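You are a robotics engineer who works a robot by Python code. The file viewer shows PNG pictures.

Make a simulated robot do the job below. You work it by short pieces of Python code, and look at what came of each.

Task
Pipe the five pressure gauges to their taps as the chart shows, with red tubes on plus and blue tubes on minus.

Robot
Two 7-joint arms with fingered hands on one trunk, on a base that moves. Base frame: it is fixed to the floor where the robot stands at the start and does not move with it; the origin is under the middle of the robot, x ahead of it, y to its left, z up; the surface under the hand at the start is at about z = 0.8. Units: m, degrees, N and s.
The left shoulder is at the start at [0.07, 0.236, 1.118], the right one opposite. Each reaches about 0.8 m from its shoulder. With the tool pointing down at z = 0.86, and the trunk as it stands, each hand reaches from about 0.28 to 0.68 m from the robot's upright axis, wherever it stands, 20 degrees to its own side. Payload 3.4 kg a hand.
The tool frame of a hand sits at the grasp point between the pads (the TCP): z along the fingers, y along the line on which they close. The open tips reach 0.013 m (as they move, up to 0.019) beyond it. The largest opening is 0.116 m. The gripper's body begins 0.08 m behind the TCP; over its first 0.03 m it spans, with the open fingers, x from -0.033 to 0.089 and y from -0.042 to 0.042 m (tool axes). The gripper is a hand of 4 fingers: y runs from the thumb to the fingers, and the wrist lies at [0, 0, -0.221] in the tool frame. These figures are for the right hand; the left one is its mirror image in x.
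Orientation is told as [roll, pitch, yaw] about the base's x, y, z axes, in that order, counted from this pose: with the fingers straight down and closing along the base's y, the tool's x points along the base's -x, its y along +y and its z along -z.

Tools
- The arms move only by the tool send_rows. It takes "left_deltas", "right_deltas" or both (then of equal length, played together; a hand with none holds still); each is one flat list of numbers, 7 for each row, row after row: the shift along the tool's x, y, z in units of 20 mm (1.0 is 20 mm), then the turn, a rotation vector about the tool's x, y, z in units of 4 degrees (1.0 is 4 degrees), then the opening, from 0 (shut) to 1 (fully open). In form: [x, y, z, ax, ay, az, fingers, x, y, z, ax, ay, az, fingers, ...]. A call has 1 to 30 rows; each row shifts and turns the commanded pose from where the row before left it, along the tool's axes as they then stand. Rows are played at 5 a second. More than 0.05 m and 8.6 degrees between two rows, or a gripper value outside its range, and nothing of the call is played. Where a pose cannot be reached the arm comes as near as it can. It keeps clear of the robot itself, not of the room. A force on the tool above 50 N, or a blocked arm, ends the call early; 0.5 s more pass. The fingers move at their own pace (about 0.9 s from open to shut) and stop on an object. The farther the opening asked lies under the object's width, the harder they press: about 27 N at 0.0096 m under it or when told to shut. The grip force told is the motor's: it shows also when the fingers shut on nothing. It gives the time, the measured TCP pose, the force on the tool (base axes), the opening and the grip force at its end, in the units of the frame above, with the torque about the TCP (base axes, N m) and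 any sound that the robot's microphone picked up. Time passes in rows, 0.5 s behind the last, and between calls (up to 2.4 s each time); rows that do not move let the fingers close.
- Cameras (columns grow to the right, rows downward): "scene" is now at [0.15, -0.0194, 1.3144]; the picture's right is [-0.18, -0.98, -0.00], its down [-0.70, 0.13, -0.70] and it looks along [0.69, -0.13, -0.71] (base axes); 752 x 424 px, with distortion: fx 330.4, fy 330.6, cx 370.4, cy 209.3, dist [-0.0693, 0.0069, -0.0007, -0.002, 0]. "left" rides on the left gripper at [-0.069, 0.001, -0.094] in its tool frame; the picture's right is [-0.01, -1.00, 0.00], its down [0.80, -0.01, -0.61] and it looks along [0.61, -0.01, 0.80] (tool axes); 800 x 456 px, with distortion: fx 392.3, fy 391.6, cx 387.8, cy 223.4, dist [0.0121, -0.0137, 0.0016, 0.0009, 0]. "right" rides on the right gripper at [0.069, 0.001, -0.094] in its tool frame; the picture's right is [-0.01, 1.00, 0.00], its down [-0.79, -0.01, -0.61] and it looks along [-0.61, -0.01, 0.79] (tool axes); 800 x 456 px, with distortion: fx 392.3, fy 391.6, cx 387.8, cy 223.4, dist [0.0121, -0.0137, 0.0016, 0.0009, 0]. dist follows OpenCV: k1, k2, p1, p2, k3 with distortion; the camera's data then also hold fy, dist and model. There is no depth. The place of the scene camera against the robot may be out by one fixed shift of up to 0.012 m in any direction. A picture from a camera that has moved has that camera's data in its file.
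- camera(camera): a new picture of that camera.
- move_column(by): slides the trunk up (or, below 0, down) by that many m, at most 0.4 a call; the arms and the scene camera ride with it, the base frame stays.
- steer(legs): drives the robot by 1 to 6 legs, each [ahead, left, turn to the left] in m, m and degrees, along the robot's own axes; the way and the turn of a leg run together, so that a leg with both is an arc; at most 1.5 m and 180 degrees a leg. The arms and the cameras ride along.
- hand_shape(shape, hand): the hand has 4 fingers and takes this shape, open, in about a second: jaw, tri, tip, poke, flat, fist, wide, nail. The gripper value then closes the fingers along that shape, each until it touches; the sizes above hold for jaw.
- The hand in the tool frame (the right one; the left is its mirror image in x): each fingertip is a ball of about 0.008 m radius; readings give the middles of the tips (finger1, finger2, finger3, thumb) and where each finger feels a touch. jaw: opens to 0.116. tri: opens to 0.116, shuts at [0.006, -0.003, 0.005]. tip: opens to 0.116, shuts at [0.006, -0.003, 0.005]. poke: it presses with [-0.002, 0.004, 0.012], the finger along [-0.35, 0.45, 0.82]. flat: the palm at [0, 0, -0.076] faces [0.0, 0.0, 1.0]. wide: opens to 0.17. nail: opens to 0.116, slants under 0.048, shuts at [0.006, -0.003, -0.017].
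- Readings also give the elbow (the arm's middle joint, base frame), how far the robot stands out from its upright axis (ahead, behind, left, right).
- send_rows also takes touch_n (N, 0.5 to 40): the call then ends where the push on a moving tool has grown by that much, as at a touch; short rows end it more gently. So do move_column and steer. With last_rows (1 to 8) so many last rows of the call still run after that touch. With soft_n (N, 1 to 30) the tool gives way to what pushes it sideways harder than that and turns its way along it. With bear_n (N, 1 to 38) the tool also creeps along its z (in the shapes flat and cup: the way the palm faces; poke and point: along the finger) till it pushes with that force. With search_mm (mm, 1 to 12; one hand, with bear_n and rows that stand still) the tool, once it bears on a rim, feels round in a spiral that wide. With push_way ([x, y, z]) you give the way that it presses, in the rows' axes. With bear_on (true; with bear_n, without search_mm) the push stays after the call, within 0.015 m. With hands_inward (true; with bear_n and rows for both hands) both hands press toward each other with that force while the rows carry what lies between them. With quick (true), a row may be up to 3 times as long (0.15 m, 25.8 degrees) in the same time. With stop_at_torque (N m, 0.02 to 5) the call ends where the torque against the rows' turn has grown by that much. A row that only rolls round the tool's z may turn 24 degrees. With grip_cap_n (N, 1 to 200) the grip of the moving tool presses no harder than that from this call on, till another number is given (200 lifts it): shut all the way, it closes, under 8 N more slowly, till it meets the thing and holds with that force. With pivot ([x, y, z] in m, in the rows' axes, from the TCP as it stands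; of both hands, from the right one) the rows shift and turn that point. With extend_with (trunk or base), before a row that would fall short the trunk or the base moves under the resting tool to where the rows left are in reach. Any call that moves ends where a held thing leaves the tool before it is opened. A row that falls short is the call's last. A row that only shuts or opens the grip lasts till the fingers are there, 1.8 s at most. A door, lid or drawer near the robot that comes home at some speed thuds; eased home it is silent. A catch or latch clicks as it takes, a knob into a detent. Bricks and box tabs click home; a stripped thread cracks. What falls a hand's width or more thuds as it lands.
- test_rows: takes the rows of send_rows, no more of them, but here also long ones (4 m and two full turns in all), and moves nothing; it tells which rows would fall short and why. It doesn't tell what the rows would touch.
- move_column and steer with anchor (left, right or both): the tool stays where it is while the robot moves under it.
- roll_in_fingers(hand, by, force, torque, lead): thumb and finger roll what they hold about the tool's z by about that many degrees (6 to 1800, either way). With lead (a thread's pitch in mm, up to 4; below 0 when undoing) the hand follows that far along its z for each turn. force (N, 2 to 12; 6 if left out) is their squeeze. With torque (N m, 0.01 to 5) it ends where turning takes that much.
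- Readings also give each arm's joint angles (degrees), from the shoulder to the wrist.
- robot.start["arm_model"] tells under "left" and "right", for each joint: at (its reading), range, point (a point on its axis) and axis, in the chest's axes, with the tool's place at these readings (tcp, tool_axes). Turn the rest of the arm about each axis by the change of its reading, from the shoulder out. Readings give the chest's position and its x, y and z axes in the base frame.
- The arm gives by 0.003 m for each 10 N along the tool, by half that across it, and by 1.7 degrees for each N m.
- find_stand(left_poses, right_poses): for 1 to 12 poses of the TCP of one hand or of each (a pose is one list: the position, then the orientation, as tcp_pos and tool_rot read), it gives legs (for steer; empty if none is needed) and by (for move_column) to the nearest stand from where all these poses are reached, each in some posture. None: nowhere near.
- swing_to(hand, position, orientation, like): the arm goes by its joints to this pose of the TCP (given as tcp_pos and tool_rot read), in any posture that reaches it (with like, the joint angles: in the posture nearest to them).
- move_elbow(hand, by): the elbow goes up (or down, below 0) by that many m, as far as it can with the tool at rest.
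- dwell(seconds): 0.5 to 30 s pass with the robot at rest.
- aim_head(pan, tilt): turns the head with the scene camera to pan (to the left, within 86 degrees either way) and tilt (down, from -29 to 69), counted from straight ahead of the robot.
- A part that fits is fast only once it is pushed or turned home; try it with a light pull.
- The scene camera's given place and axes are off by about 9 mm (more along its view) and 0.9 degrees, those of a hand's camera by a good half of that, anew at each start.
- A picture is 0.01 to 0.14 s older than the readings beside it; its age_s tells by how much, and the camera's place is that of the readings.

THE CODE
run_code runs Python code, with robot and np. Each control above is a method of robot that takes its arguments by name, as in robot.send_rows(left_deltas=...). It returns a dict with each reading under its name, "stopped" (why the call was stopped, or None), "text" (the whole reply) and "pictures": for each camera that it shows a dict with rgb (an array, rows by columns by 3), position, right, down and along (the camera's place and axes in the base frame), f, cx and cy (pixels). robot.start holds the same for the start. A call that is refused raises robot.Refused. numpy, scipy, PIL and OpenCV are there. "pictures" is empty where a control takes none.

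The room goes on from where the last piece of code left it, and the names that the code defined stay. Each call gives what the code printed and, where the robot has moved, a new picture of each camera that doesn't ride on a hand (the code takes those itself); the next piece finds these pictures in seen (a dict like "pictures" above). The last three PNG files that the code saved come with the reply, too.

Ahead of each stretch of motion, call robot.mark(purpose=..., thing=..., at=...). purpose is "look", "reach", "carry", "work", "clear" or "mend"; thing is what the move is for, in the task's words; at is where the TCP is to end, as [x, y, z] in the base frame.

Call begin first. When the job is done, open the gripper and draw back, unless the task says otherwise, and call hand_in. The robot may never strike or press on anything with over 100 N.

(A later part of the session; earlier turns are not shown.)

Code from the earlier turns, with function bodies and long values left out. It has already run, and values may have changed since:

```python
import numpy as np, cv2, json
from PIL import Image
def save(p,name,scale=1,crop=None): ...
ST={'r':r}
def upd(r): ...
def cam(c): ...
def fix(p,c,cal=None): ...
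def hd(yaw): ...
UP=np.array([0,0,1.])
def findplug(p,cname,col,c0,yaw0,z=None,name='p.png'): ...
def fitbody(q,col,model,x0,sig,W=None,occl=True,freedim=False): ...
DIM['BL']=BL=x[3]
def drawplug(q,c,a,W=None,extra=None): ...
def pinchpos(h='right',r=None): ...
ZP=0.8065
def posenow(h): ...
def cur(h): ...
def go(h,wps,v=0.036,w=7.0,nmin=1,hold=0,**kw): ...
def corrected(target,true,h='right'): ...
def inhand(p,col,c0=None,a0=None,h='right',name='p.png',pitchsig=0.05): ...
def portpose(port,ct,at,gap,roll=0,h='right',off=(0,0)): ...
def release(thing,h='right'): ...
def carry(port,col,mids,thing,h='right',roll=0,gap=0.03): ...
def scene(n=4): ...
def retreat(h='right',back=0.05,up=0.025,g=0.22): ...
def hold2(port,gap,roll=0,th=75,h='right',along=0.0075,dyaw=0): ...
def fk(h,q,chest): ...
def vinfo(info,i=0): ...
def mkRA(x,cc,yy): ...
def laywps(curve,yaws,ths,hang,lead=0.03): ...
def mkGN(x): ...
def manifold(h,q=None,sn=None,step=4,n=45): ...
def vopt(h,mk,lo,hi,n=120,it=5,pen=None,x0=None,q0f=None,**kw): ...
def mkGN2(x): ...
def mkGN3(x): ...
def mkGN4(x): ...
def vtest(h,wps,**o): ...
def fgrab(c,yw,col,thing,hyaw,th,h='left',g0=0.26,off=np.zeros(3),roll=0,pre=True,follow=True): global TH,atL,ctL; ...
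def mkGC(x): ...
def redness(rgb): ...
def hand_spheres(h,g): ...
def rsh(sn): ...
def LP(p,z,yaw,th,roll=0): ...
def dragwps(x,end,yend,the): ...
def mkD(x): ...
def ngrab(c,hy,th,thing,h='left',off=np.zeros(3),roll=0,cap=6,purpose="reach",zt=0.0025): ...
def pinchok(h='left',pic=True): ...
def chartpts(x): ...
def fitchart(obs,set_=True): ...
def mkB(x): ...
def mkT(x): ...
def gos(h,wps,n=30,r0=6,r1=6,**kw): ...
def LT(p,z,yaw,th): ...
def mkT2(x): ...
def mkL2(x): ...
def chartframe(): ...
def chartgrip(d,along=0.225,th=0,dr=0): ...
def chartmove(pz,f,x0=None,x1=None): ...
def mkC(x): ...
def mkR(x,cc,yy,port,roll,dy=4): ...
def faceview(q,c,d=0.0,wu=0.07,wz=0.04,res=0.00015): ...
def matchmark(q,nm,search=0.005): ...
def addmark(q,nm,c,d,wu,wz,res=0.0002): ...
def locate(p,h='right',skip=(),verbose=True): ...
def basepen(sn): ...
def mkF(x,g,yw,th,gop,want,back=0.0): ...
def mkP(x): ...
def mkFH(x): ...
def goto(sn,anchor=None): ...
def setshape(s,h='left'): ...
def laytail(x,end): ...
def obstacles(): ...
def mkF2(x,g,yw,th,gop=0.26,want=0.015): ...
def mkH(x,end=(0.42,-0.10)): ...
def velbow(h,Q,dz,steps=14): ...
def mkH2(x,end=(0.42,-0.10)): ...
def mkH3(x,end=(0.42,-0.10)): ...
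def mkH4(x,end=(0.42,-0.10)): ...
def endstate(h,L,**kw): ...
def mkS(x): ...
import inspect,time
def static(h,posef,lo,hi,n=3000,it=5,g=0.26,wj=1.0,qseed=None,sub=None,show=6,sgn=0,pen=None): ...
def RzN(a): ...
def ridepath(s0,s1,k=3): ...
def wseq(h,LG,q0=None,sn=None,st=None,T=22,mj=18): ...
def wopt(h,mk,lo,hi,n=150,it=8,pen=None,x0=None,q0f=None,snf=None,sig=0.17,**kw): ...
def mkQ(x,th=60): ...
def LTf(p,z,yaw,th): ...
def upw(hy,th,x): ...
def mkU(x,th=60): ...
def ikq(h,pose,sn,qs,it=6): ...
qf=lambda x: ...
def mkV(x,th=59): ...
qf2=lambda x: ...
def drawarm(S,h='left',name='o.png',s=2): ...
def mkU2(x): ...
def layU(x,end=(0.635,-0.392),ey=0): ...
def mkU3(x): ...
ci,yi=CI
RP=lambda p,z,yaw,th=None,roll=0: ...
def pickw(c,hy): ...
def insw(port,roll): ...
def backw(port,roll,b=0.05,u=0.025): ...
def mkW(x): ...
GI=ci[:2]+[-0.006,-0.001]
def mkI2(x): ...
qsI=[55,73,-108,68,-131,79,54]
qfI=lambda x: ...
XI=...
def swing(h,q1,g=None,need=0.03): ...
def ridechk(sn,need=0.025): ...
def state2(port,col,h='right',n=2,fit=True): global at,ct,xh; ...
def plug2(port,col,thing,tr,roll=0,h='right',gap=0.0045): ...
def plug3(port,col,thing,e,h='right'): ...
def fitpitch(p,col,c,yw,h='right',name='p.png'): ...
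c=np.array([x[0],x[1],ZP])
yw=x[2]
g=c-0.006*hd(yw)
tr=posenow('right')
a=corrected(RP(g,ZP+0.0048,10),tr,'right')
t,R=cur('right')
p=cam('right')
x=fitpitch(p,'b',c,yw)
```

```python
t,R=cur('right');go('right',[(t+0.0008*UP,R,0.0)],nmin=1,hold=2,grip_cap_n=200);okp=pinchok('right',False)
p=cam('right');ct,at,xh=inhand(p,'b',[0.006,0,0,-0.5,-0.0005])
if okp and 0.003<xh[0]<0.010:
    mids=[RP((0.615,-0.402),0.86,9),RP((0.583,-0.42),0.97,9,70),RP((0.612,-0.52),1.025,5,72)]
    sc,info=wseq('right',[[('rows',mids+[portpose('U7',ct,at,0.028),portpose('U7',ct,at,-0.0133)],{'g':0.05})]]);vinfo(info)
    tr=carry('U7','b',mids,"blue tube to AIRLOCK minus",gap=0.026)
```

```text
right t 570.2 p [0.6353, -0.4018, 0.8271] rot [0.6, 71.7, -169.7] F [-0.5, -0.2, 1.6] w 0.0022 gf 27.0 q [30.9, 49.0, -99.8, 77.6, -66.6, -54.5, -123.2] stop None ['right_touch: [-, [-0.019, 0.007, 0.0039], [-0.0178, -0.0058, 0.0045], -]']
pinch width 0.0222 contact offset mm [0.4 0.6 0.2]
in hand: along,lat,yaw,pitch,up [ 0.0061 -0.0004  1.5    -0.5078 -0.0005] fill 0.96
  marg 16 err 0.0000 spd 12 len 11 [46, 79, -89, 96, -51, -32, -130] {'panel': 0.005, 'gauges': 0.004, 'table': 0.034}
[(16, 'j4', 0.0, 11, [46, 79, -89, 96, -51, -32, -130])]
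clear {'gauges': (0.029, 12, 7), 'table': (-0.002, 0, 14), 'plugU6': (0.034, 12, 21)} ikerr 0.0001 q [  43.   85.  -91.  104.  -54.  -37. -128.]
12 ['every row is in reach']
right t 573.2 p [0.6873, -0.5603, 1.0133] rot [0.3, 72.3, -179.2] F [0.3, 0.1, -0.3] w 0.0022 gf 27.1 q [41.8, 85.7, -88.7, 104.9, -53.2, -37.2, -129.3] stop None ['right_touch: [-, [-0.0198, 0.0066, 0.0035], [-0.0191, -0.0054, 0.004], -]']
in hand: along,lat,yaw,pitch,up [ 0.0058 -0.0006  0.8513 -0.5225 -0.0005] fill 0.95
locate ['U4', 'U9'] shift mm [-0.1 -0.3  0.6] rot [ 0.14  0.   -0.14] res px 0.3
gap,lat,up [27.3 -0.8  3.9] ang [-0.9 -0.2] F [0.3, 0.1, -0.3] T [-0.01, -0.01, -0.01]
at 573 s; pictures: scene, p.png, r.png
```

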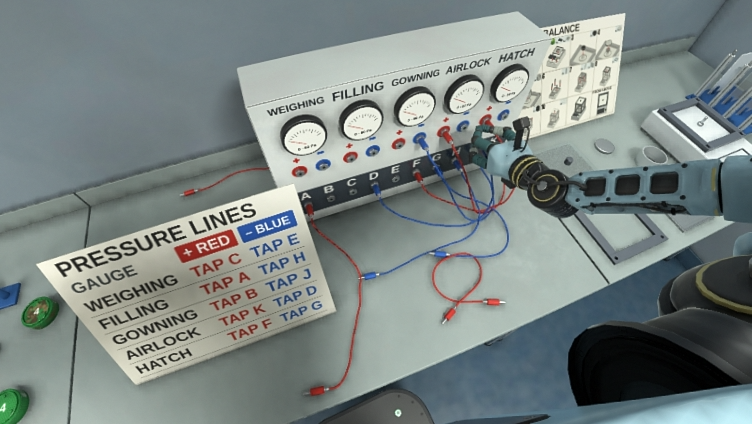

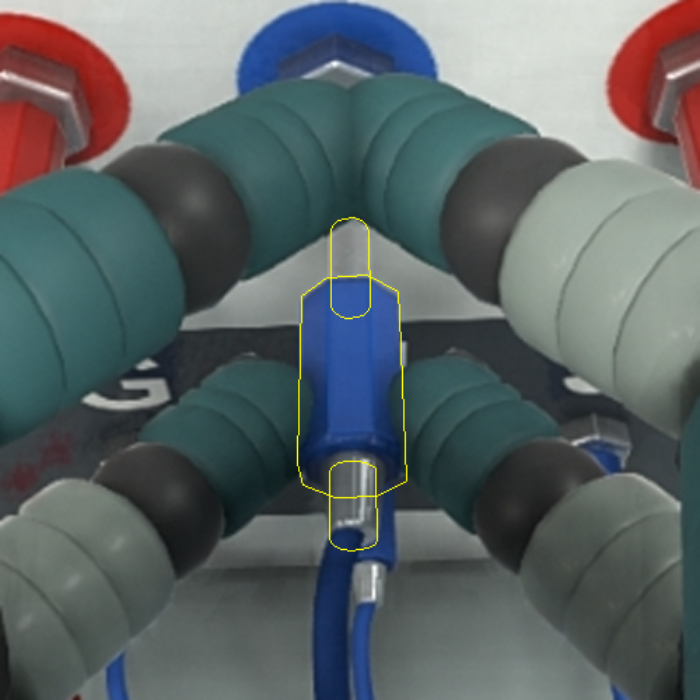

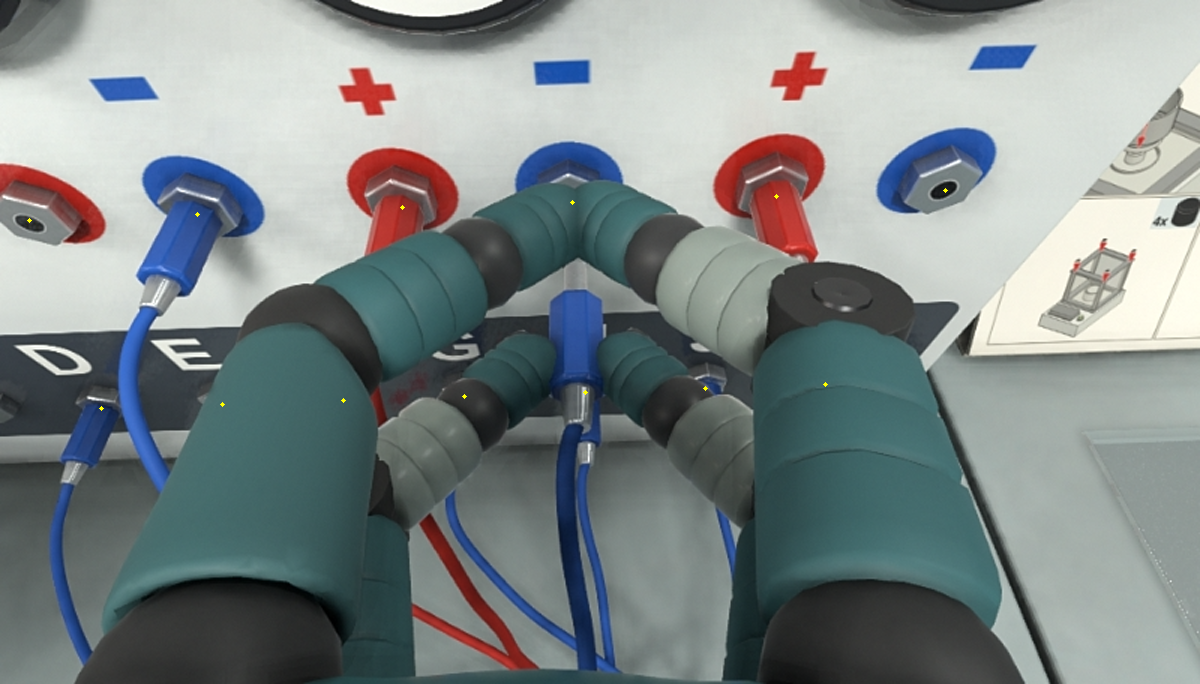

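```python
ct,at,xh=inhand(cam('right'),'b',[xh[0],xh[1],xh[2],-1.2,-0.0005])
ok=plug2('U7','b',"blue tube into AIRLOCK minus",tr);save(cam('right'),'r.png',1.5)
```

```text
in hand: along,lat,yaw,pitch,up [ 0.0058 -0.0006  0.9062 -1.2119 -0.0005] fill 0.96
right t 574.2 p [0.7088, -0.5585, 1.0082] rot [-0.1, 73.1, -178.6] F [0.0, 0.3, -0.2] w 0.0022 gf 26.6 q [42.4, 81.8, -87.5, 99.4, -55.4, -35.2, -127.3] stop None ['right_touch: [-, [-0.0193, 0.0071, 0.004], [-0.0192, -0.006, 0.0038], -]']
in hand: along,lat,yaw,pitch,up [ 0.0059 -0.0006  0.9836 -1.224  -0.0005] fill 0.95
locate ['U9'] shift mm [-1.3 -0.2 -1. ] rot [ 0.02  0.01 -0.02] res px 0.1
gap,lat,up [ 3.8 -0.4 -1.9] ang [0.2 0.2] F [0.0, 0.3, -0.2]
right t 574.8 p [0.7088, -0.5584, 1.0092] rot [-0.1, 73.1, -178.7] F [-0.2, 0.7, -0.7] w 0.0022 gf 26.8 q [42.5, 81.8, -87.4, 99.5, -55.1, -35.0, -127.6] stop None ['right_touch: [-, [-0.0192, 0.0065, 0.0043], [-0.0185, -0.0064, 0.0035], -]']
in hand: along,lat,yaw,pitch,up [ 0.0059 -0.0006  0.9616 -1.2358 -0.0005] fill 0.95
locate ['U9'] shift mm [-1.3 -0.2 -1. ] rot [ 0.01  0.01 -0.02] res px 0.1
gap,lat,up [ 3.5 -0.  -0.2] ang [0.1 0. ] F [-0.2, 0.7, -0.7]
right t 576.1 p [0.7176, -0.5579, 1.0093] rot [0.1, 73.1, -178.4] F [-4.5, -0.9, 0.3] w 0.0027 gf 28.0 q [43.0, 80.7, -86.9, 98.1, -54.4, -33.9, -128.3] stop None ['right_touch: [-, [-0.0193, 0.0069, 0.0036], [-0.0188, -0.0059, 0.005], -]']
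in hand: along,lat,yaw,pitch,up [ 0.0058 -0.0006  0.7401 -1.2421 -0.0005] fill 0.96
locate ['U9'] shift mm [-0.7  0.8 -1.6] rot [ 0.03  0.01 -0.01] res px 0.1
gap,lat,up [-3.7  0.1  0.3] ang [-0.2 -0.1] F [-4.5, -0.9, 0.3]
right t 578.0 p [0.7289, -0.5575, 1.0098] rot [-0.2, 72.7, -178.7] F [-13.8, -0.8, -1.0] w 0.0025 gf 27.5 q [43.9, 78.6, -86.2, 95.2, -53.2, -31.8, -129.2] stop None ['right_touch: [-, [-0.0186, 0.0066, 0.0045], [-0.0188, -0.0059, 0.0037], -]']
['heard: snap']
body to nut mm 0.1 fill 0.96 F [-13.8, -0.8, -1.0] T [-0.02, 0.25, -0.03]
right t 579.3 p [0.7274, -0.558, 1.0093] rot [-0.2, 73.3, -178.6] F [1.2, 0.9, -0.9] w 0.0029 gf 27.4 q [43.3, 79.5, -86.2, 96.3, -54.2, -33.1, -128.3] stop None ['right_touch: [-, [-0.0194, 0.0074, 0.0037], [-0.019, -0.0067, 0.004], -]']
[]
body to nut mm -0.3 fill 0.97 F [1.2, 0.9, -0.9] T [0.01, -0.06, -0.01]
right t 580.0 p [0.7271, -0.5581, 1.0094] rot [-0.4, 73.3, -178.8] F [5.0, 0.8, -1.6] w 0.0029 gf 27.7 q [43.1, 79.6, -86.2, 96.5, -54.6, -33.3, -127.9] stop None ['right_touch: [-, [-0.0188, 0.0075, 0.0036], [-0.0195, -0.0061, 0.0039], -]']
[]
body to nut mm 0.0 fill 0.97 F [5.0, 0.8, -1.6] T [0.0, -0.1, 0.01]
OK U7
at 580 s; pictures: scene, p.png, r.png
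```

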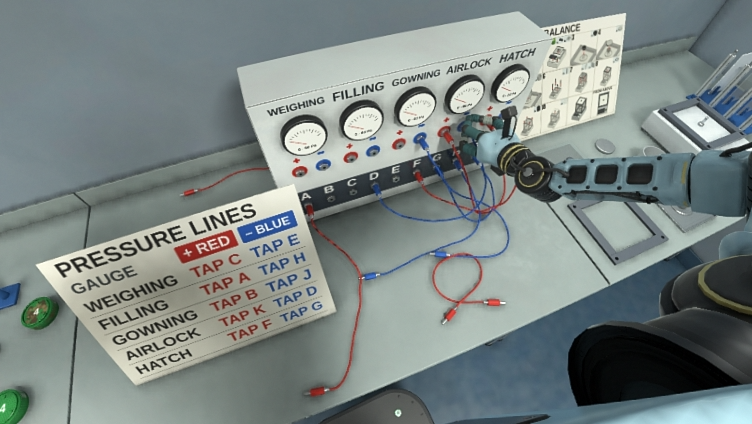

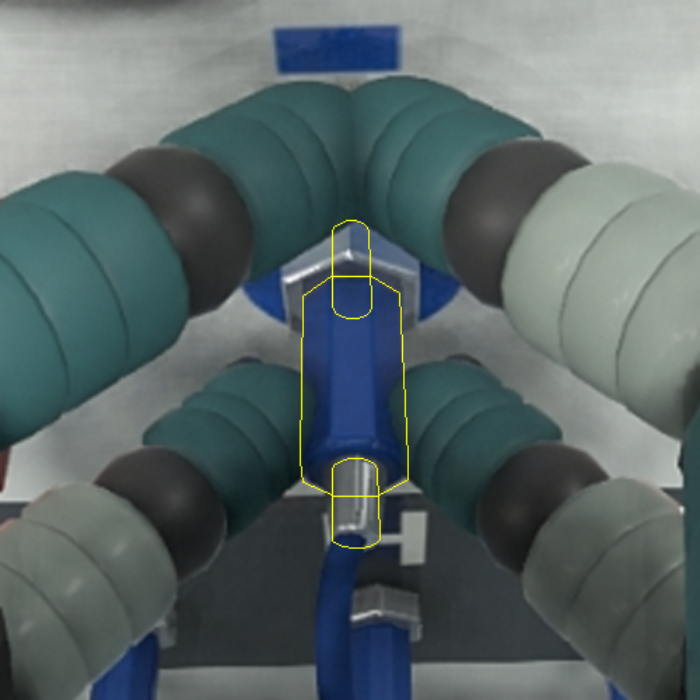

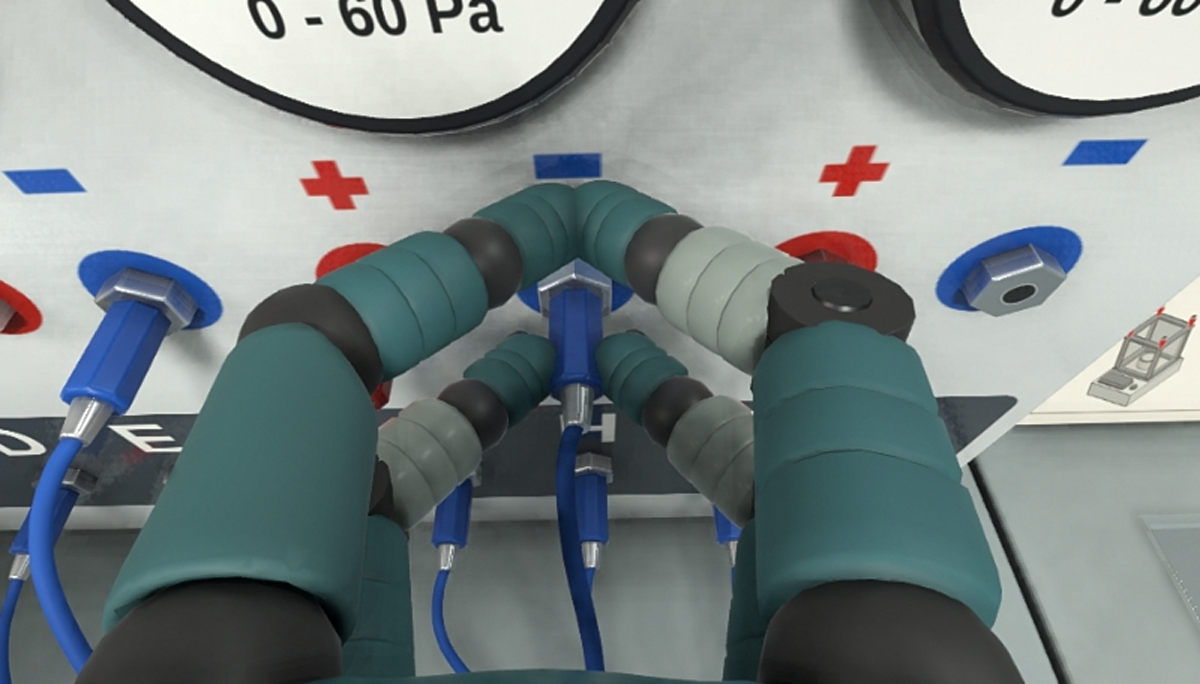

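```python
def hold2L(port,gap,th,along=0.0065): return hold2(port,gap,0,th,h='left',along=along)
def layB(x,land=(0.535,-0.345)):
    lx,ly=land
    return [LTf((lx+0.012,ly),1.257,x[0],x[1]),LTf((lx-0.055,ly+0.003),1.19,x[2],x[3]),LTf((lx-0.095,ly+0.045),1.11,x[4],x[5]),LTf((0.47,-0.265),1.01,x[6],x[7]),LP((0.625,-0.238),0.905,2,58),hold2L('B',0.024,60)]
def mkI3(x):
    hy=x[4]
    return [('rows',[LP(GI,ZP+0.004,hy,60),LP(GI+[-0.004,0.002],ZP+0.05,hy,58),LP((x[5],x[6]),x[7],x[8],x[9])],{'g':0.3,'want':0.013}),
      ('anch',x[10:14],{'g':0.08}),
      ('rows',[LTf((0.85,0.04),1.24,x[14],x[15]),LTf((0.84,0.04),1.32,x[14],x[15])]),
      ('rows',[LTf((0.73,0.0),1.35,x[16],x[17]),LTf((0.69,-0.10),1.37,x[18],x[19]),LTf((0.67,-0.22),1.365,(x[18]+x[20])/2,(x[19]+x[21])/2),LTf((0.56,-0.335),1.30,x[20],x[21])]),
      ('rows',layB(x[20:28]),{'g':0.08,'want':0.012}),
      ('rows',[hold2L('B',-0.006,60),hold2L('B',-0.006,73),hold2L('B',-0.0133,73)],{'g':0.17,'want':0.008,'skip':('panel',)})]
qfI=lambda x:ikq('left',LP(GI,ZP+.0015,x[4],60),x[:4],np.array(qsI)+np.array([-.3,1,0,0,0,0,0])*x[28],3)
loI=[.15,-.3,1.12,-50,76, .85,.08,.98,30,45, .0,-.35,1.12,-40, -10,48, -25,48,-25,48,-45,48,-45,48,-40,48,-25,48, -40];hiI=[.33,-.05,1.35,-15,82, .92,.22,1.12,85,70, .2,-.08,1.38,0, 70,65, 40,62,20,62,15,62,15,65,15,70,15,70, 30]
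x0=np.r_[XI[:10],.07,-.17,1.2,-28,XI[14:20],-18,55,-18,52,-15,52,-5,55,-20]
t0=time.time();XI3=wopt('left',mkI3,loI,hiI,n=150,it=14,x0=x0,q0f=qfI,snf=lambda x:x[:4],pen=lambda x:basepen(x[:4])*3000+(80-x[4])*.3,sig=0.15,mj=20);print(qfI(XI3).round(),time.time()-t0)
```

```text
score -9.3 x [0.32, -0.203, 1.274, -15.444, 78.759, 0.92, 0.137, 1.067, 49.418, 46.677, 0.112, -0.108, 1.12, -23.578, 9.974, 62.63, -1.79, 54.01, -15.078, 53.062, -24.464, 55.706, -15.636, 50.118, -20.256, 48.0, -13.159, 55.977, -30.387]
  marg 21 err 0.0000 spd 15 len 7 [99, 76, -107, 110, -136, 90, 12] {'panel': 0.017, 'wall': 0.021, 'chart': 0.023, 'upstand': 0.016}
  marg 24 err 0.0000 spd 0 len 14 [106, 34, -102, 34, -124, 83, -19] {'wall': 0.033}
  marg 31 err 0.0000 spd 13 len 8 [126, 31, -94, 34, -118, 71, -57] {'wall': 0.033}
  marg 21 err 0.0000 spd 14 len 15 [130, 0, -85, 54, -104, 84, -35] {}
  marg 20 err 0.0000 spd 10 len 15 [103, 14, -125, 102, -137, 87, 37] {'chart': 0.021}
  marg 15 err 0.0000 spd 7 len 2 [100, 9, -131, 96, -148, 90, 42] {'chart': 0.027, 'gus': 0.031}
[  62.   28. -113.   45. -135.   85.   48.] 130.1637761592865
at 580 s; pictures: none, as the robot has not moved
```

```python
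release("blue tube in AIRLOCK minus")
wp=retreat(back=0.06,up=0.035)+[RP((0.54,-0.53),1.13,25,70)+(0.26,)]
if vtest('right',wp,g=0.25,need=0.002):
    robot.mark(purpose="clear",thing="blue tube in AIRLOCK minus",at=list(wp[-1][0]));go('right',wp)
    S=scene();save(S,'s.png',2)
    SI=XI[:4].copy();print(ridechk(SI,0.018))
    for sn in (SI,XI3[10:14]): p_,R_,pts,_=fk('right',np.array(ST['r']['right_joint angles']),np.array(sn));print(p_.round(2),pts[3].round(2),pts[5].round(2))
```

```text
right t 582.0 p [0.7277, -0.5586, 1.0102] rot [-0.3, 73.3, -178.8] F [0.8, 0.0, 0.3] w 0.0262 gf 0.1 q [43.2, 79.4, -86.1, 96.2, -54.4, -33.0, -128.1] stop None []
  marg 11 err 0.0000 spd 15 len 6 [33, 129, -83, 132, -115, -33, -73] {'gauges': 0.03}
8 ['every row is in reach']
right t 584.2 p [0.5409, -0.5295, 1.1518] rot [0.0, 69.5, -155.2] F [0.3, -0.4, 0.3] w 0.0306 gf 0.0 q [31.4, 130.9, -81.8, 133.0, -113.9, -34.3, -73.4] stop None []
left {'wall': 0.028}
right {}
True
[ 0.42 -0.77  1.05] [ 0.05 -0.64  1.37] [ 0.21 -0.74  1.13]
[ 0.29 -0.63  0.94] [-0.08 -0.53  1.26] [ 0.08 -0.62  1.02]
at 584 s; pictures: scene, s.png
```

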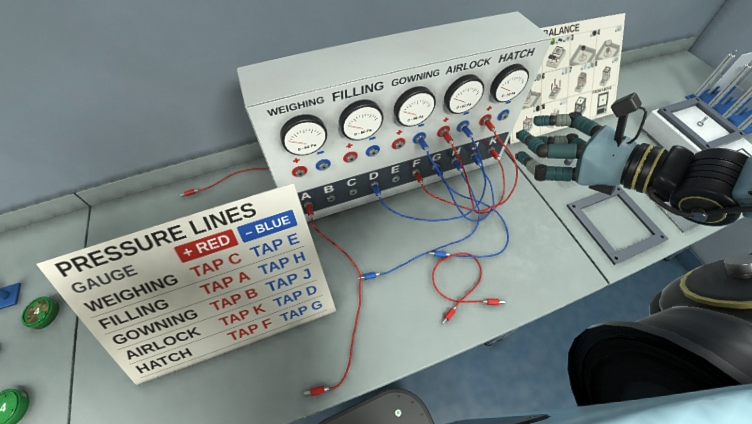

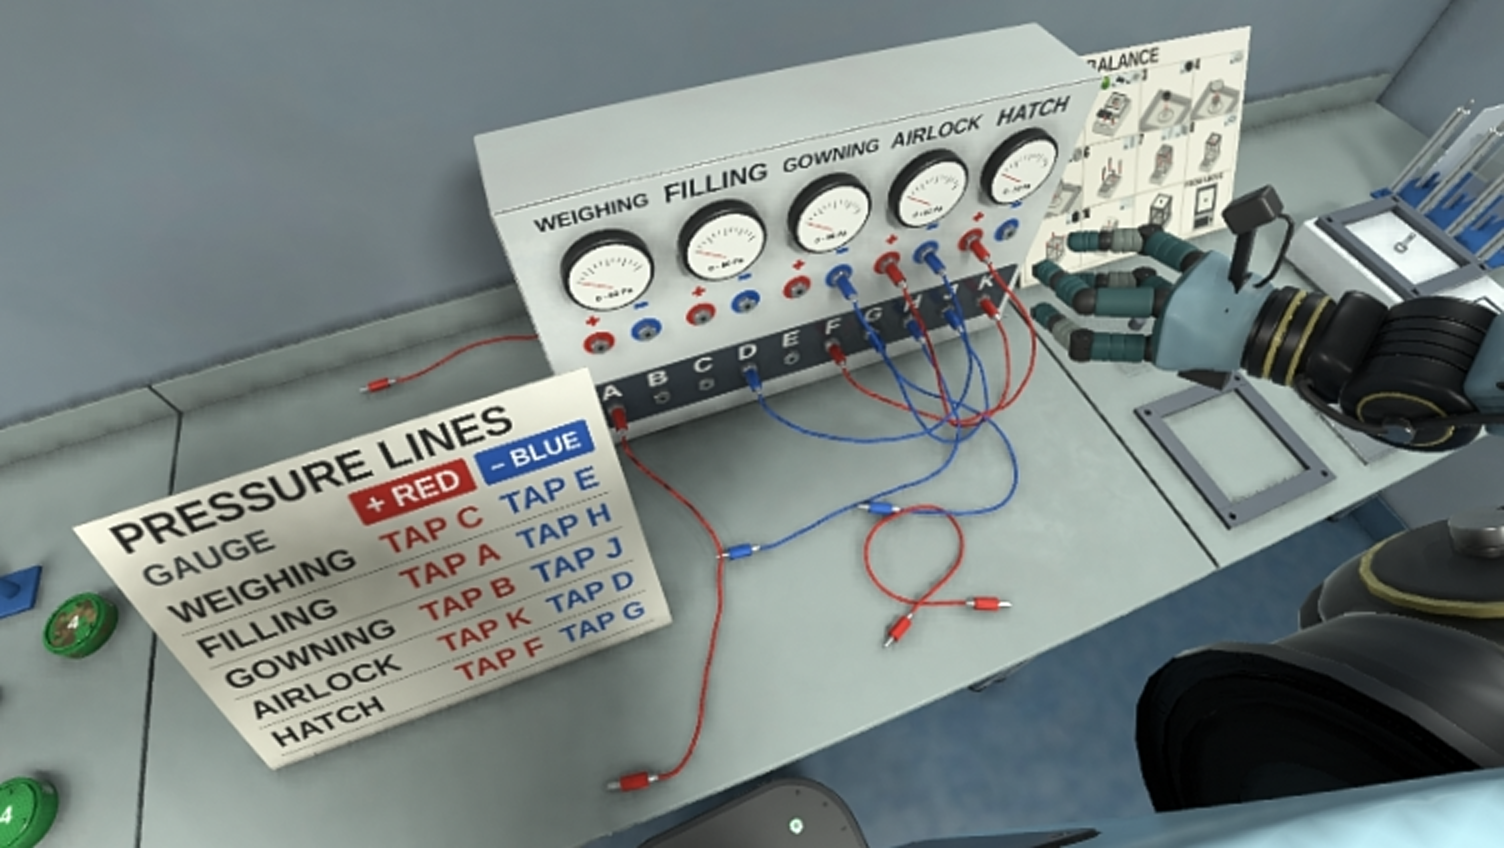

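```python
SI[0]-=0.01
robot.mark(purpose="reach",thing="red tube behind the panel",at=list(LP(GI,ZP,79,60)[0]))
if goto(SI):
    upd(robot.aim_head(pan=45,tilt=45));print(ST['r']['left_joint angles'],pinchpos('left'))
    p=cam('left');save(p,'l.png',1.5);ci,yi=findplug(p,'left','r',ci,yi,name=None);S=scene();drawarm(S)
```

```text
steer None 2.5 []
column None 4.399999999999977
stance [  0.266  -0.236   1.229 -28.1  ]
[100.9, 97.6, -100.9, 105.9, -138.2, 92.0, 1.4] [0.9088 0.1532 1.056 ]
plug [0.9246 0.1245 0.8065] 94.9 fill 0.99
at 590 s; pictures: scene, l.png, o.png
```

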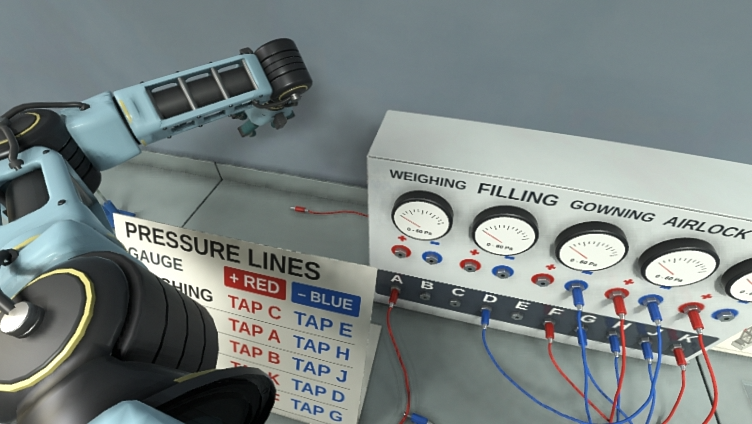

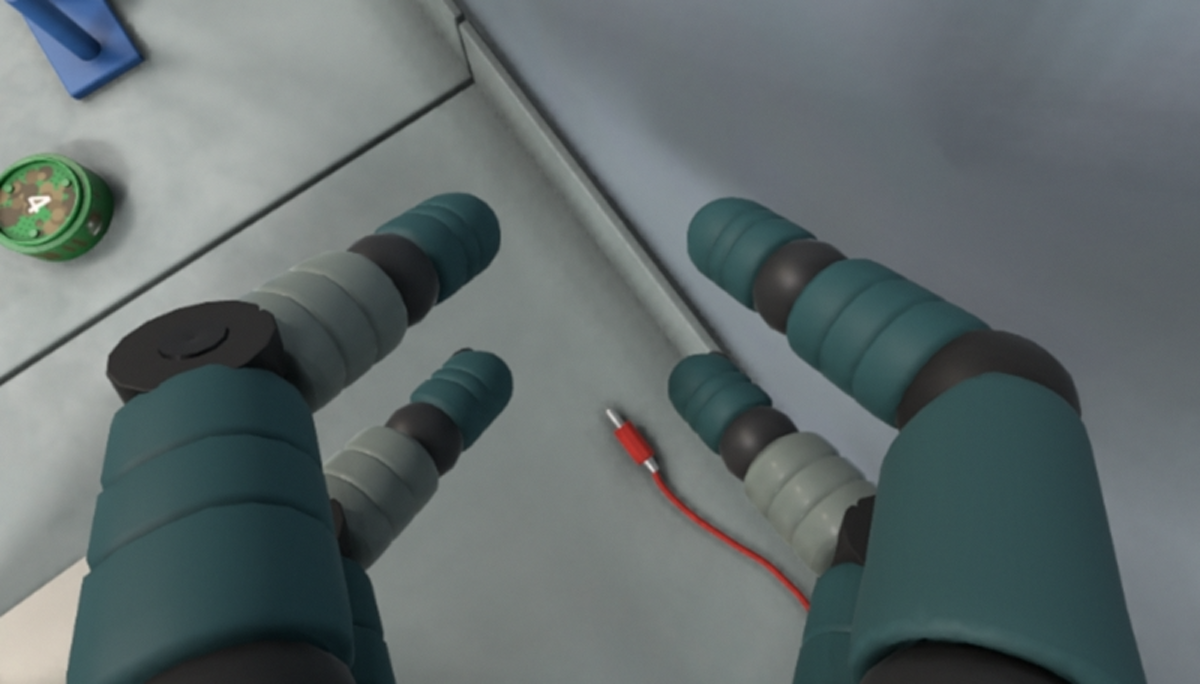

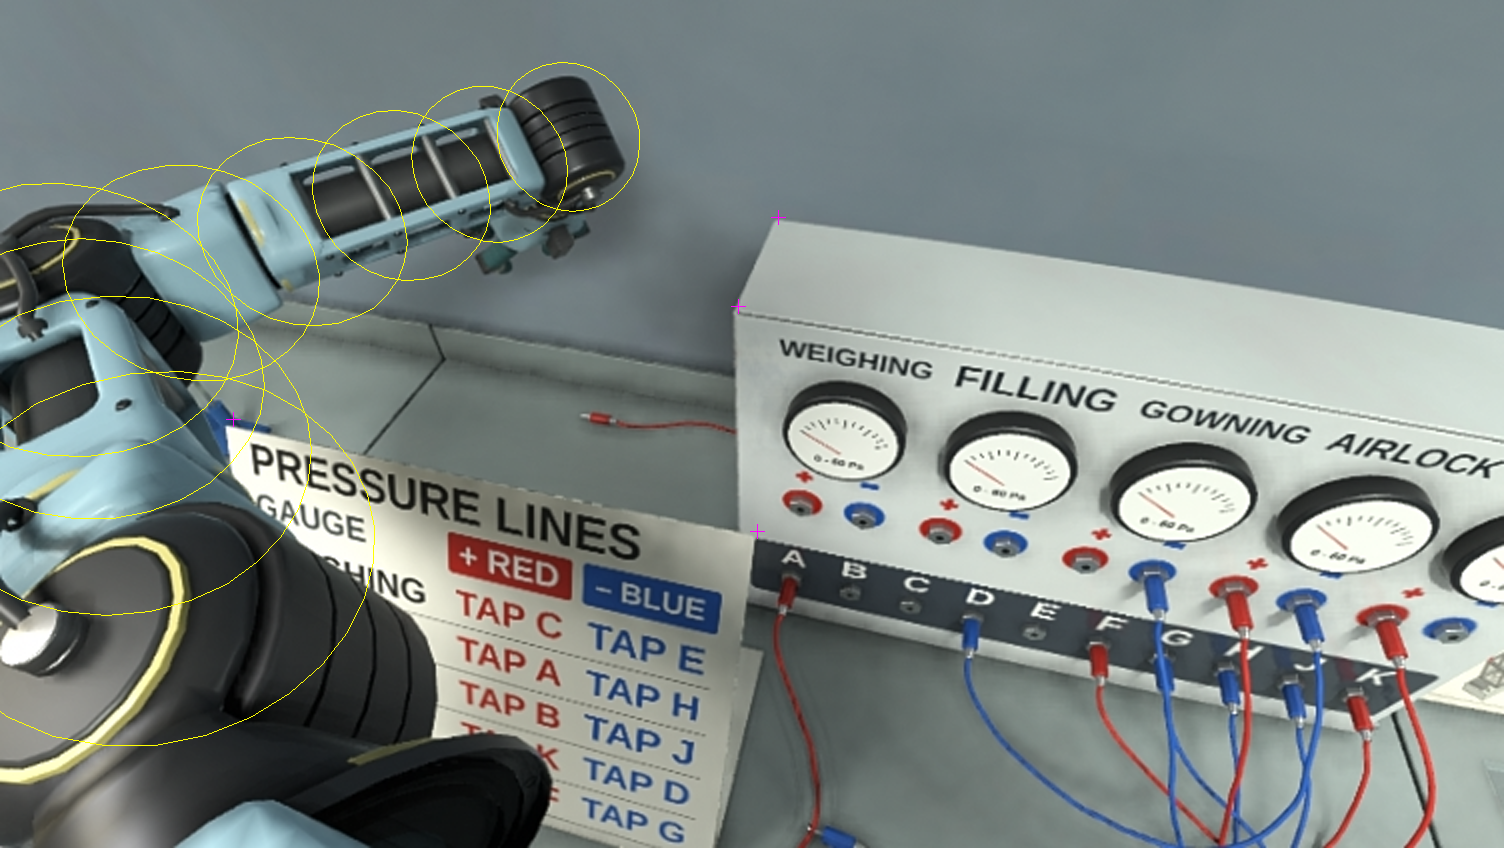

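```python
def descI(hy,th,off):
    g=ci[:2]-0.006*hd(yi)[:2]+[-off,0]
    return [LP(g+[-0.006,0.012],ZP+0.11,hy-6,th-8)+(0.28,),LP(g+[-0.002,0.002],ZP+0.04,hy,th-1)+(0.28,),LP(g,ZP+0.0015,hy,th)+(0.28,)]
opts=[(hy,th,off) for th in (60,66,72) for hy in (80,84,88,92) for off in (0.004,)]
sc,info=wseq('left',[[('rows',descI(*o),{'g':0.28})] for o in opts],T=30)
for i,o in enumerate(opts): print(o,end='');vinfo(info,i)
```

```text
(80, 60, 0.004)  marg 23 err 0.0000 spd 12 len 6 [67, 49, -116, 55, -130, 83, 47] {'panel': 0.007, 'wall': 0.02, 'chart': 0.01, 'upstand': 0.011}
(84, 60, 0.004)  marg 22 err 0.0000 spd 13 len 6 [66, 46, -114, 49, -126, 84, 46] {'panel': 0.003, 'wall': 0.018, 'chart': 0.004, 'upstand': 0.009}
(88, 60, 0.004)  marg 20 err 0.0000 spd 15 len 6 [64, 43, -113, 41, -123, 84, 44] {'panel': 0.001, 'wall': 0.016, 'chart': -0.003, 'upstand': 0.007}
(92, 60, 0.004)  marg 19 err 0.0000 spd 21 len 7 [62, 38, -112, 31, -120, 85, 41] {'panel': 0.0, 'wall': 0.014, 'chart': -0.014, 'upstand': 0.005}
(80, 66, 0.004)  marg 21 err 0.0000 spd 14 len 6 [64, 45, -115, 49, -132, 86, 48] {'panel': -0.006, 'table': 0.027, 'wall': 0.021, 'chart': -0.004, 'upstand': 0.012}
(84, 66, 0.004)  marg 19 err 0.0000 spd 16 len 6 [62, 41, -114, 42, -129, 86, 46] {'panel': -0.011, 'table': 0.027, 'wall': 0.018, 'chart': -0.012, 'upstand': 0.01}
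(88, 66, 0.004)  marg 18 err 0.0000 spd 22 len 7 [61, 36, -113, 31, -126, 86, 43] {'panel': -0.014, 'table': 0.027, 'wall': 0.016, 'chart': -0.023, 'upstand': 0.007, 'gus': 0.026}
(92, 66, 0.004)  marg 9 err 0.0016 spd 49 len 7 [57, 26, -111, 11, -123, 83, 36] {'panel': -0.023, 'gauges': 0.013, 'table': 0.027, 'wall': 0.014, 'chart': -0.051, 'upstand': 0.005, 'gus': -0.011}
(80, 72, 0.004)  marg 18 err 0.0000 spd 17 len 6 [60, 39, -115, 42, -135, 88, 48] {'panel': -0.019, 'table': 0.016, 'wall': 0.022, 'chart': -0.022, 'upstand': 0.013, 'gus': 0.034}
(84, 72, 0.004)  marg 16 err 0.0000 spd 24 len 7 [58, 34, -114, 31, -132, 87, 45] {'panel': -0.025, 'table': 0.016, 'wall': 0.019, 'chart': -0.034, 'upstand': 0.01, 'gus': 0.013}
(88, 72, 0.004)  marg 9 err 0.0019 spd 48 len 7 [54, 25, -112, 11, -128, 84, 38] {'panel': -0.032, 'gauges': 0.007, 'table': 0.016, 'wall': 0.017, 'chart': -0.062, 'upstand': 0.008, 'gus': -0.024}
(92, 72, 0.004)  marg 1 err 0.0121 spd 48 len 7 [53, 21, -111, 3, -126, 84, 35] {'panel': -0.037, 'gauges': -0.004, 'table': 0.016, 'wall': 0.014, 'chart': -0.072, 'upstand': 0.005, 'gus': -0.031}
at 590 s; pictures: none, as the robot has not moved
```

```python
wp=descI(79,60,0.003);sc,info=wseq('left',[[('rows',wp,{'g':0.28})]],T=30);vinfo(info)
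if vtest('left',wp,g=0.28,need=0.004):
    g=ci[:2]-0.005*hd(yi)[:2]+[-0.003,0]
    r=go('left',wp[:2]+[LP(g,ZP+0.016,79,60)+(0.28,)],v=0.028);p=cam('left');save(p,'l.png',1.5);ci,yi=findplug(p,'left','r',ci,yi,name=None);S=scene();drawarm(S)
```

```text
marg 23 err 0.0000 spd 12 len 6 [67, 50, -116, 56, -130, 82, 47] {'panel': 0.008, 'wall': 0.019, 'chart': 0.011, 'upstand': 0.011}
  marg 23 err 0.0000 spd 11 len 6 [67, 50, -117, 56, -130, 82, 47] {'panel': 0.008, 'wall': 0.019, 'chart': 0.012, 'upstand': 0.011}
8 ['every row is in reach']
left t 593.6 p [0.9243, 0.1239, 0.8406] rot [-0.2, -60.1, 79.2] F [0.1, -0.4, 0.0] w 0.0329 gf 0.0 q [70.0, 53.3, -116.5, 61.0, -131.9, 85.0, 47.7] stop None []
plug [0.9262 0.1237 0.8065] 94.7 fill 0.98
at 594 s; pictures: scene, l.png, o.png
```

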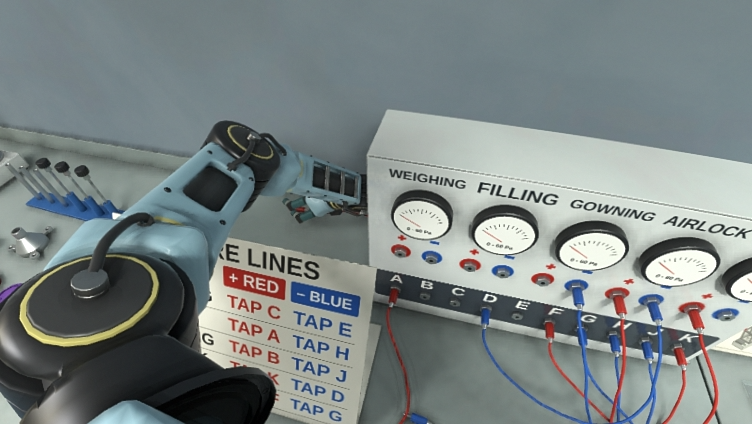

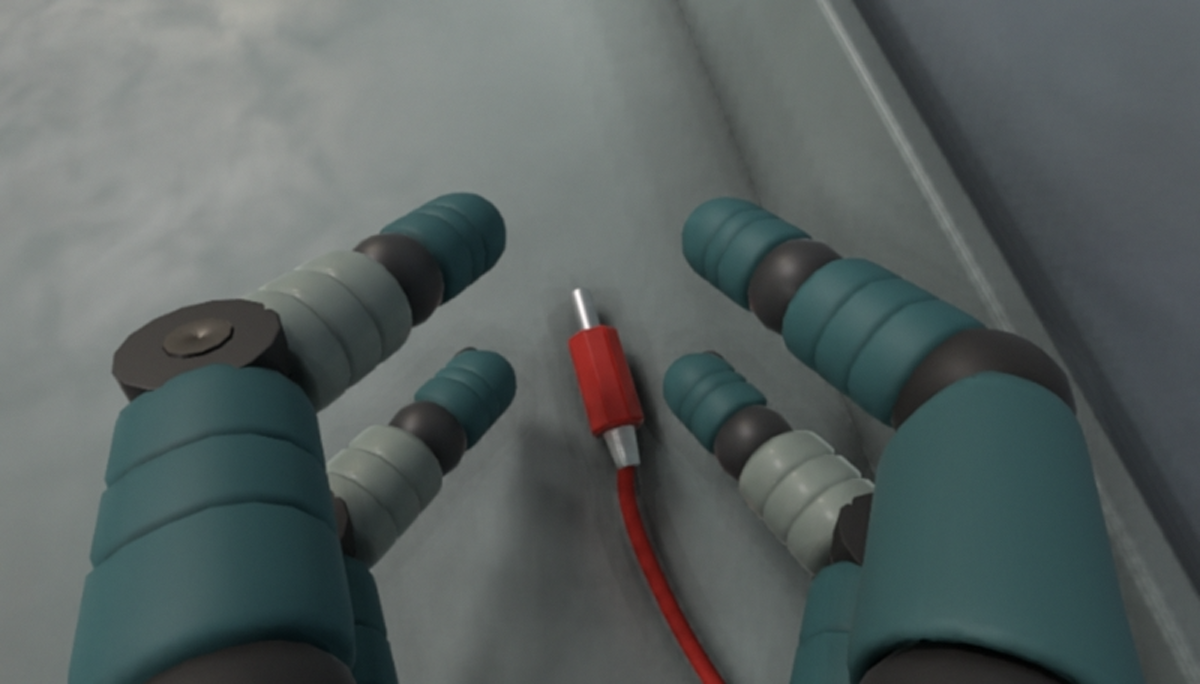

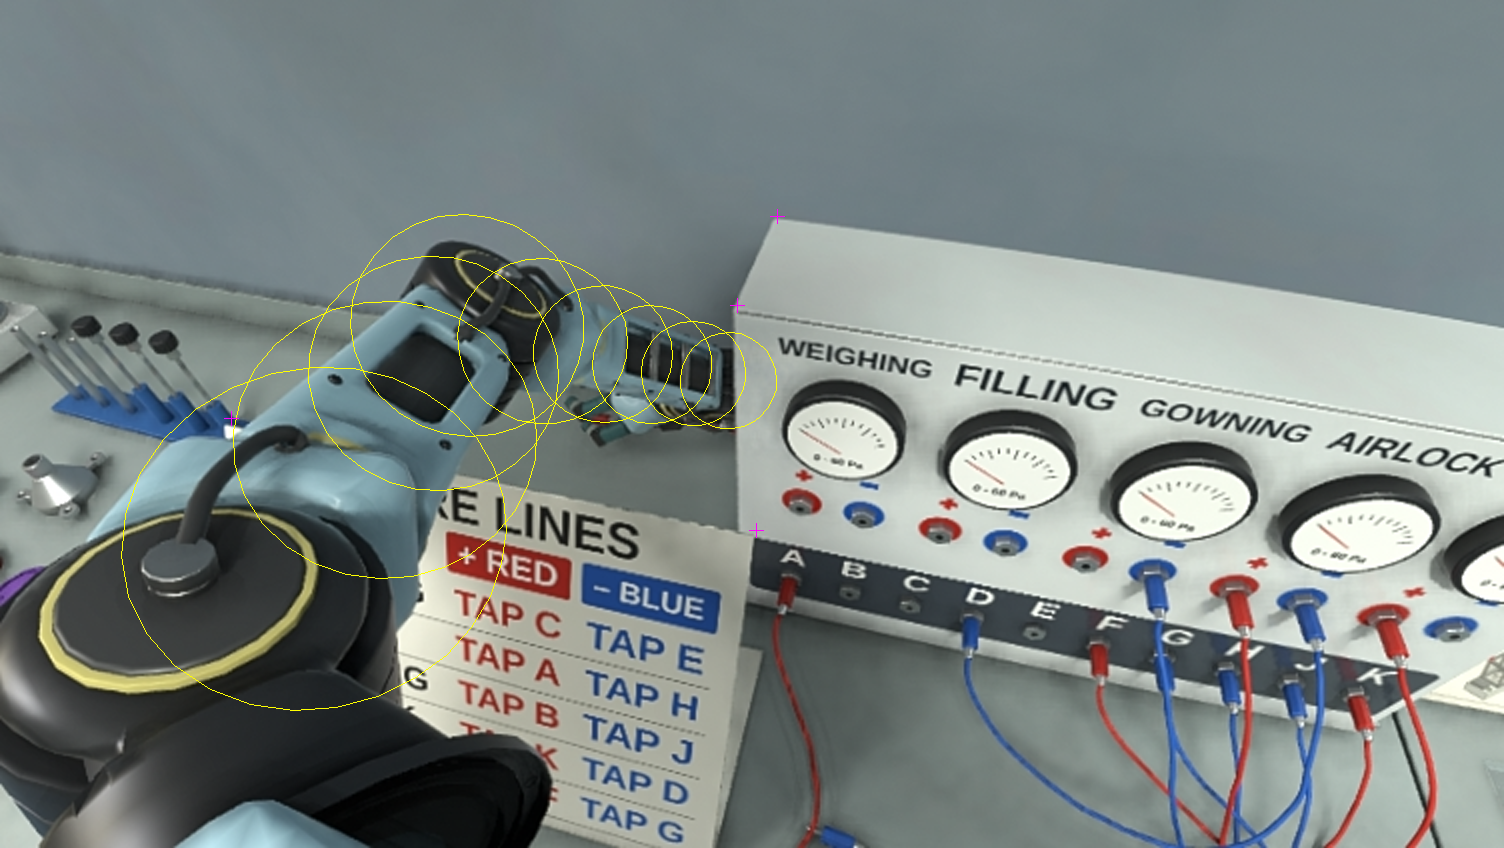

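```python
ok=fgrab(ci,yi,'r',"red tube behind the panel",80.5,60,pre=False,g0=0.28,off=-0.0058*hd(yi)+np.array([-0.0015,0,0]));pinchok('left',False)
```

```text
left t 595.7 p [0.9315, 0.1252, 0.8262] rot [0.2, -60.2, 80.2] F [0.1, 0.6, -0.4] w 0.0328 gf 0.0 q [66.9, 48.7, -115.5, 52.2, -129.7, 82.6, 45.9] stop stopped in row 8 (left hand): the force on the tool changed by as much as was asked; the commanded pose now lies on the row's line, as far along as the tool got ["stopped in row 8 (left hand): the force on the tool changed by as much as was asked; the commanded pose now lies on the row's line, as far along as the tool got"]
left t 596.8 p [0.9317, 0.1256, 0.8262] rot [0.2, -60.2, 80.2] F [-0.8, -0.1, 0.2] w 0.0329 gf 0.1 q [66.9, 48.7, -115.5, 52.1, -129.7, 82.5, 45.8] stop stopped in row 3 (left hand): the force on the tool changed by as much as was asked; the commanded pose now lies on the row's line, as far along as the tool got ["stopped in row 3 (left hand): the force on the tool changed by as much as was asked; the commanded pose now lies on the row's line, as far along as the tool got"]
pinch at [0.9308 0.1206 0.8072] want [0.9251 0.1179 0.808 ]
STOP: touched high
no touch 0.0482 [[-0.0185  0.0238  0.0044]
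 [ 0.0187  0.0241  0.005 ]
 [ 0.019  -0.0241  0.0051]
 [-0.0189 -0.0237  0.0045]]
at 597 s; pictures: scene, l.png
```

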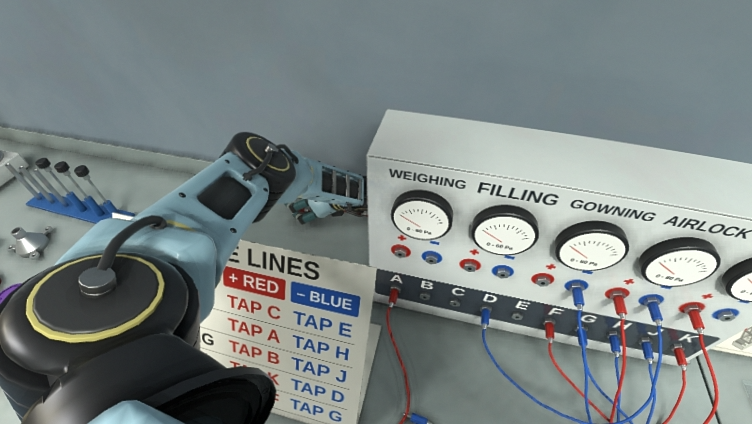

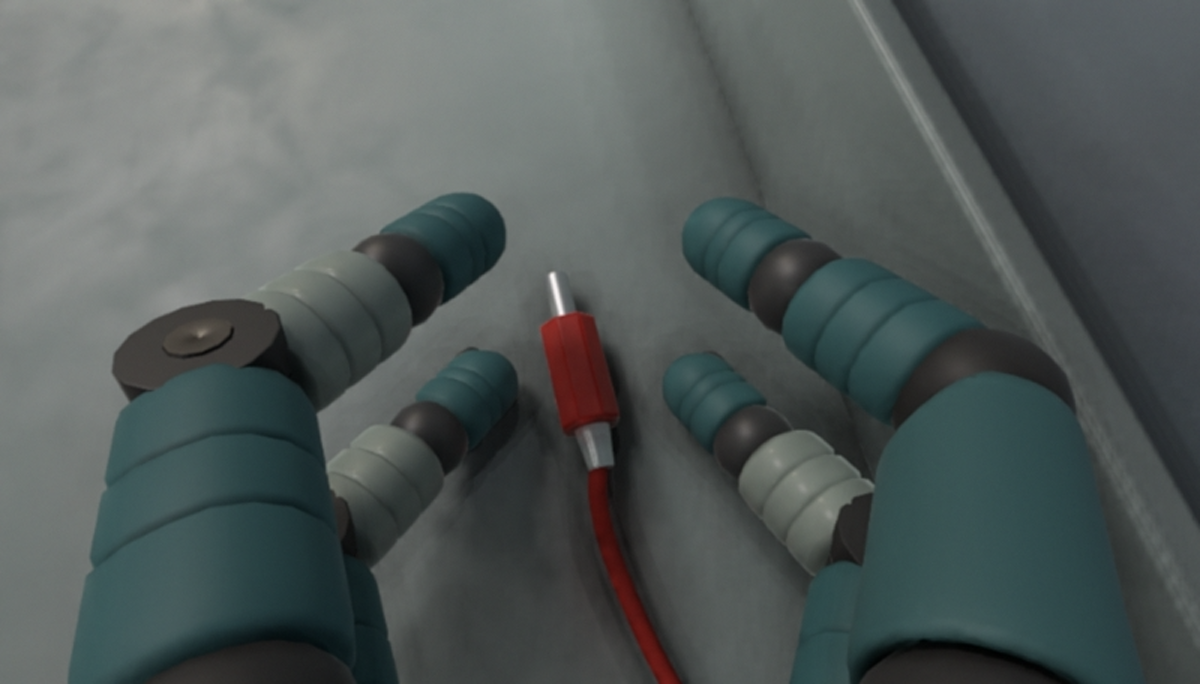

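```python
p=cam('left');TH=60;ctL,atL,xl=inhand(p,'r',[0.004,0.002,14,0.3,-0.001],h='left',name=None)
t,R=cur('left');d=-(0.0058-xl[0])*hd(80)+0.6*xl[1]*hd(170);print(d)
go('left',[(t+d+0.0002*UP,R,0.26),(t+d+0.0002*UP,R,0)],nmin=3,hold=2);okp=pinchok('left');print(pinchpos('left'))
ct,at,xh=inhand(cam('left'),'r',[0.005,0,3,0.3,-0.001],h='left')
```

```text
in hand: along,lat,yaw,pitch,up [ 0.0041  0.0015 14.0026  0.3017 -0.001 ] fill 0.94
[-0.0012 -0.0015  0.    ]
left t 599.4 p [0.9299, 0.1236, 0.8294] rot [0.2, -60.3, 80.3] F [-0.9, 0.2, 1.9] w 0.0041 gf 27.1 q [67.1, 48.9, -115.5, 52.8, -129.8, 83.0, 46.1] stop None ['left_touch: [-, [0.0193, 0.0064, 0.005], [0.02, -0.0069, 0.0039], -]']
pinch width 0.0221 contact offset mm [ 0.8 -0.3  0.1]
[0.929  0.1186 0.8104]
in hand: along,lat,yaw,pitch,up [ 0.0052 -0.0004  5.9733  0.2973 -0.001 ] fill 0.93
at 599 s; pictures: scene, l.png, p.png
```

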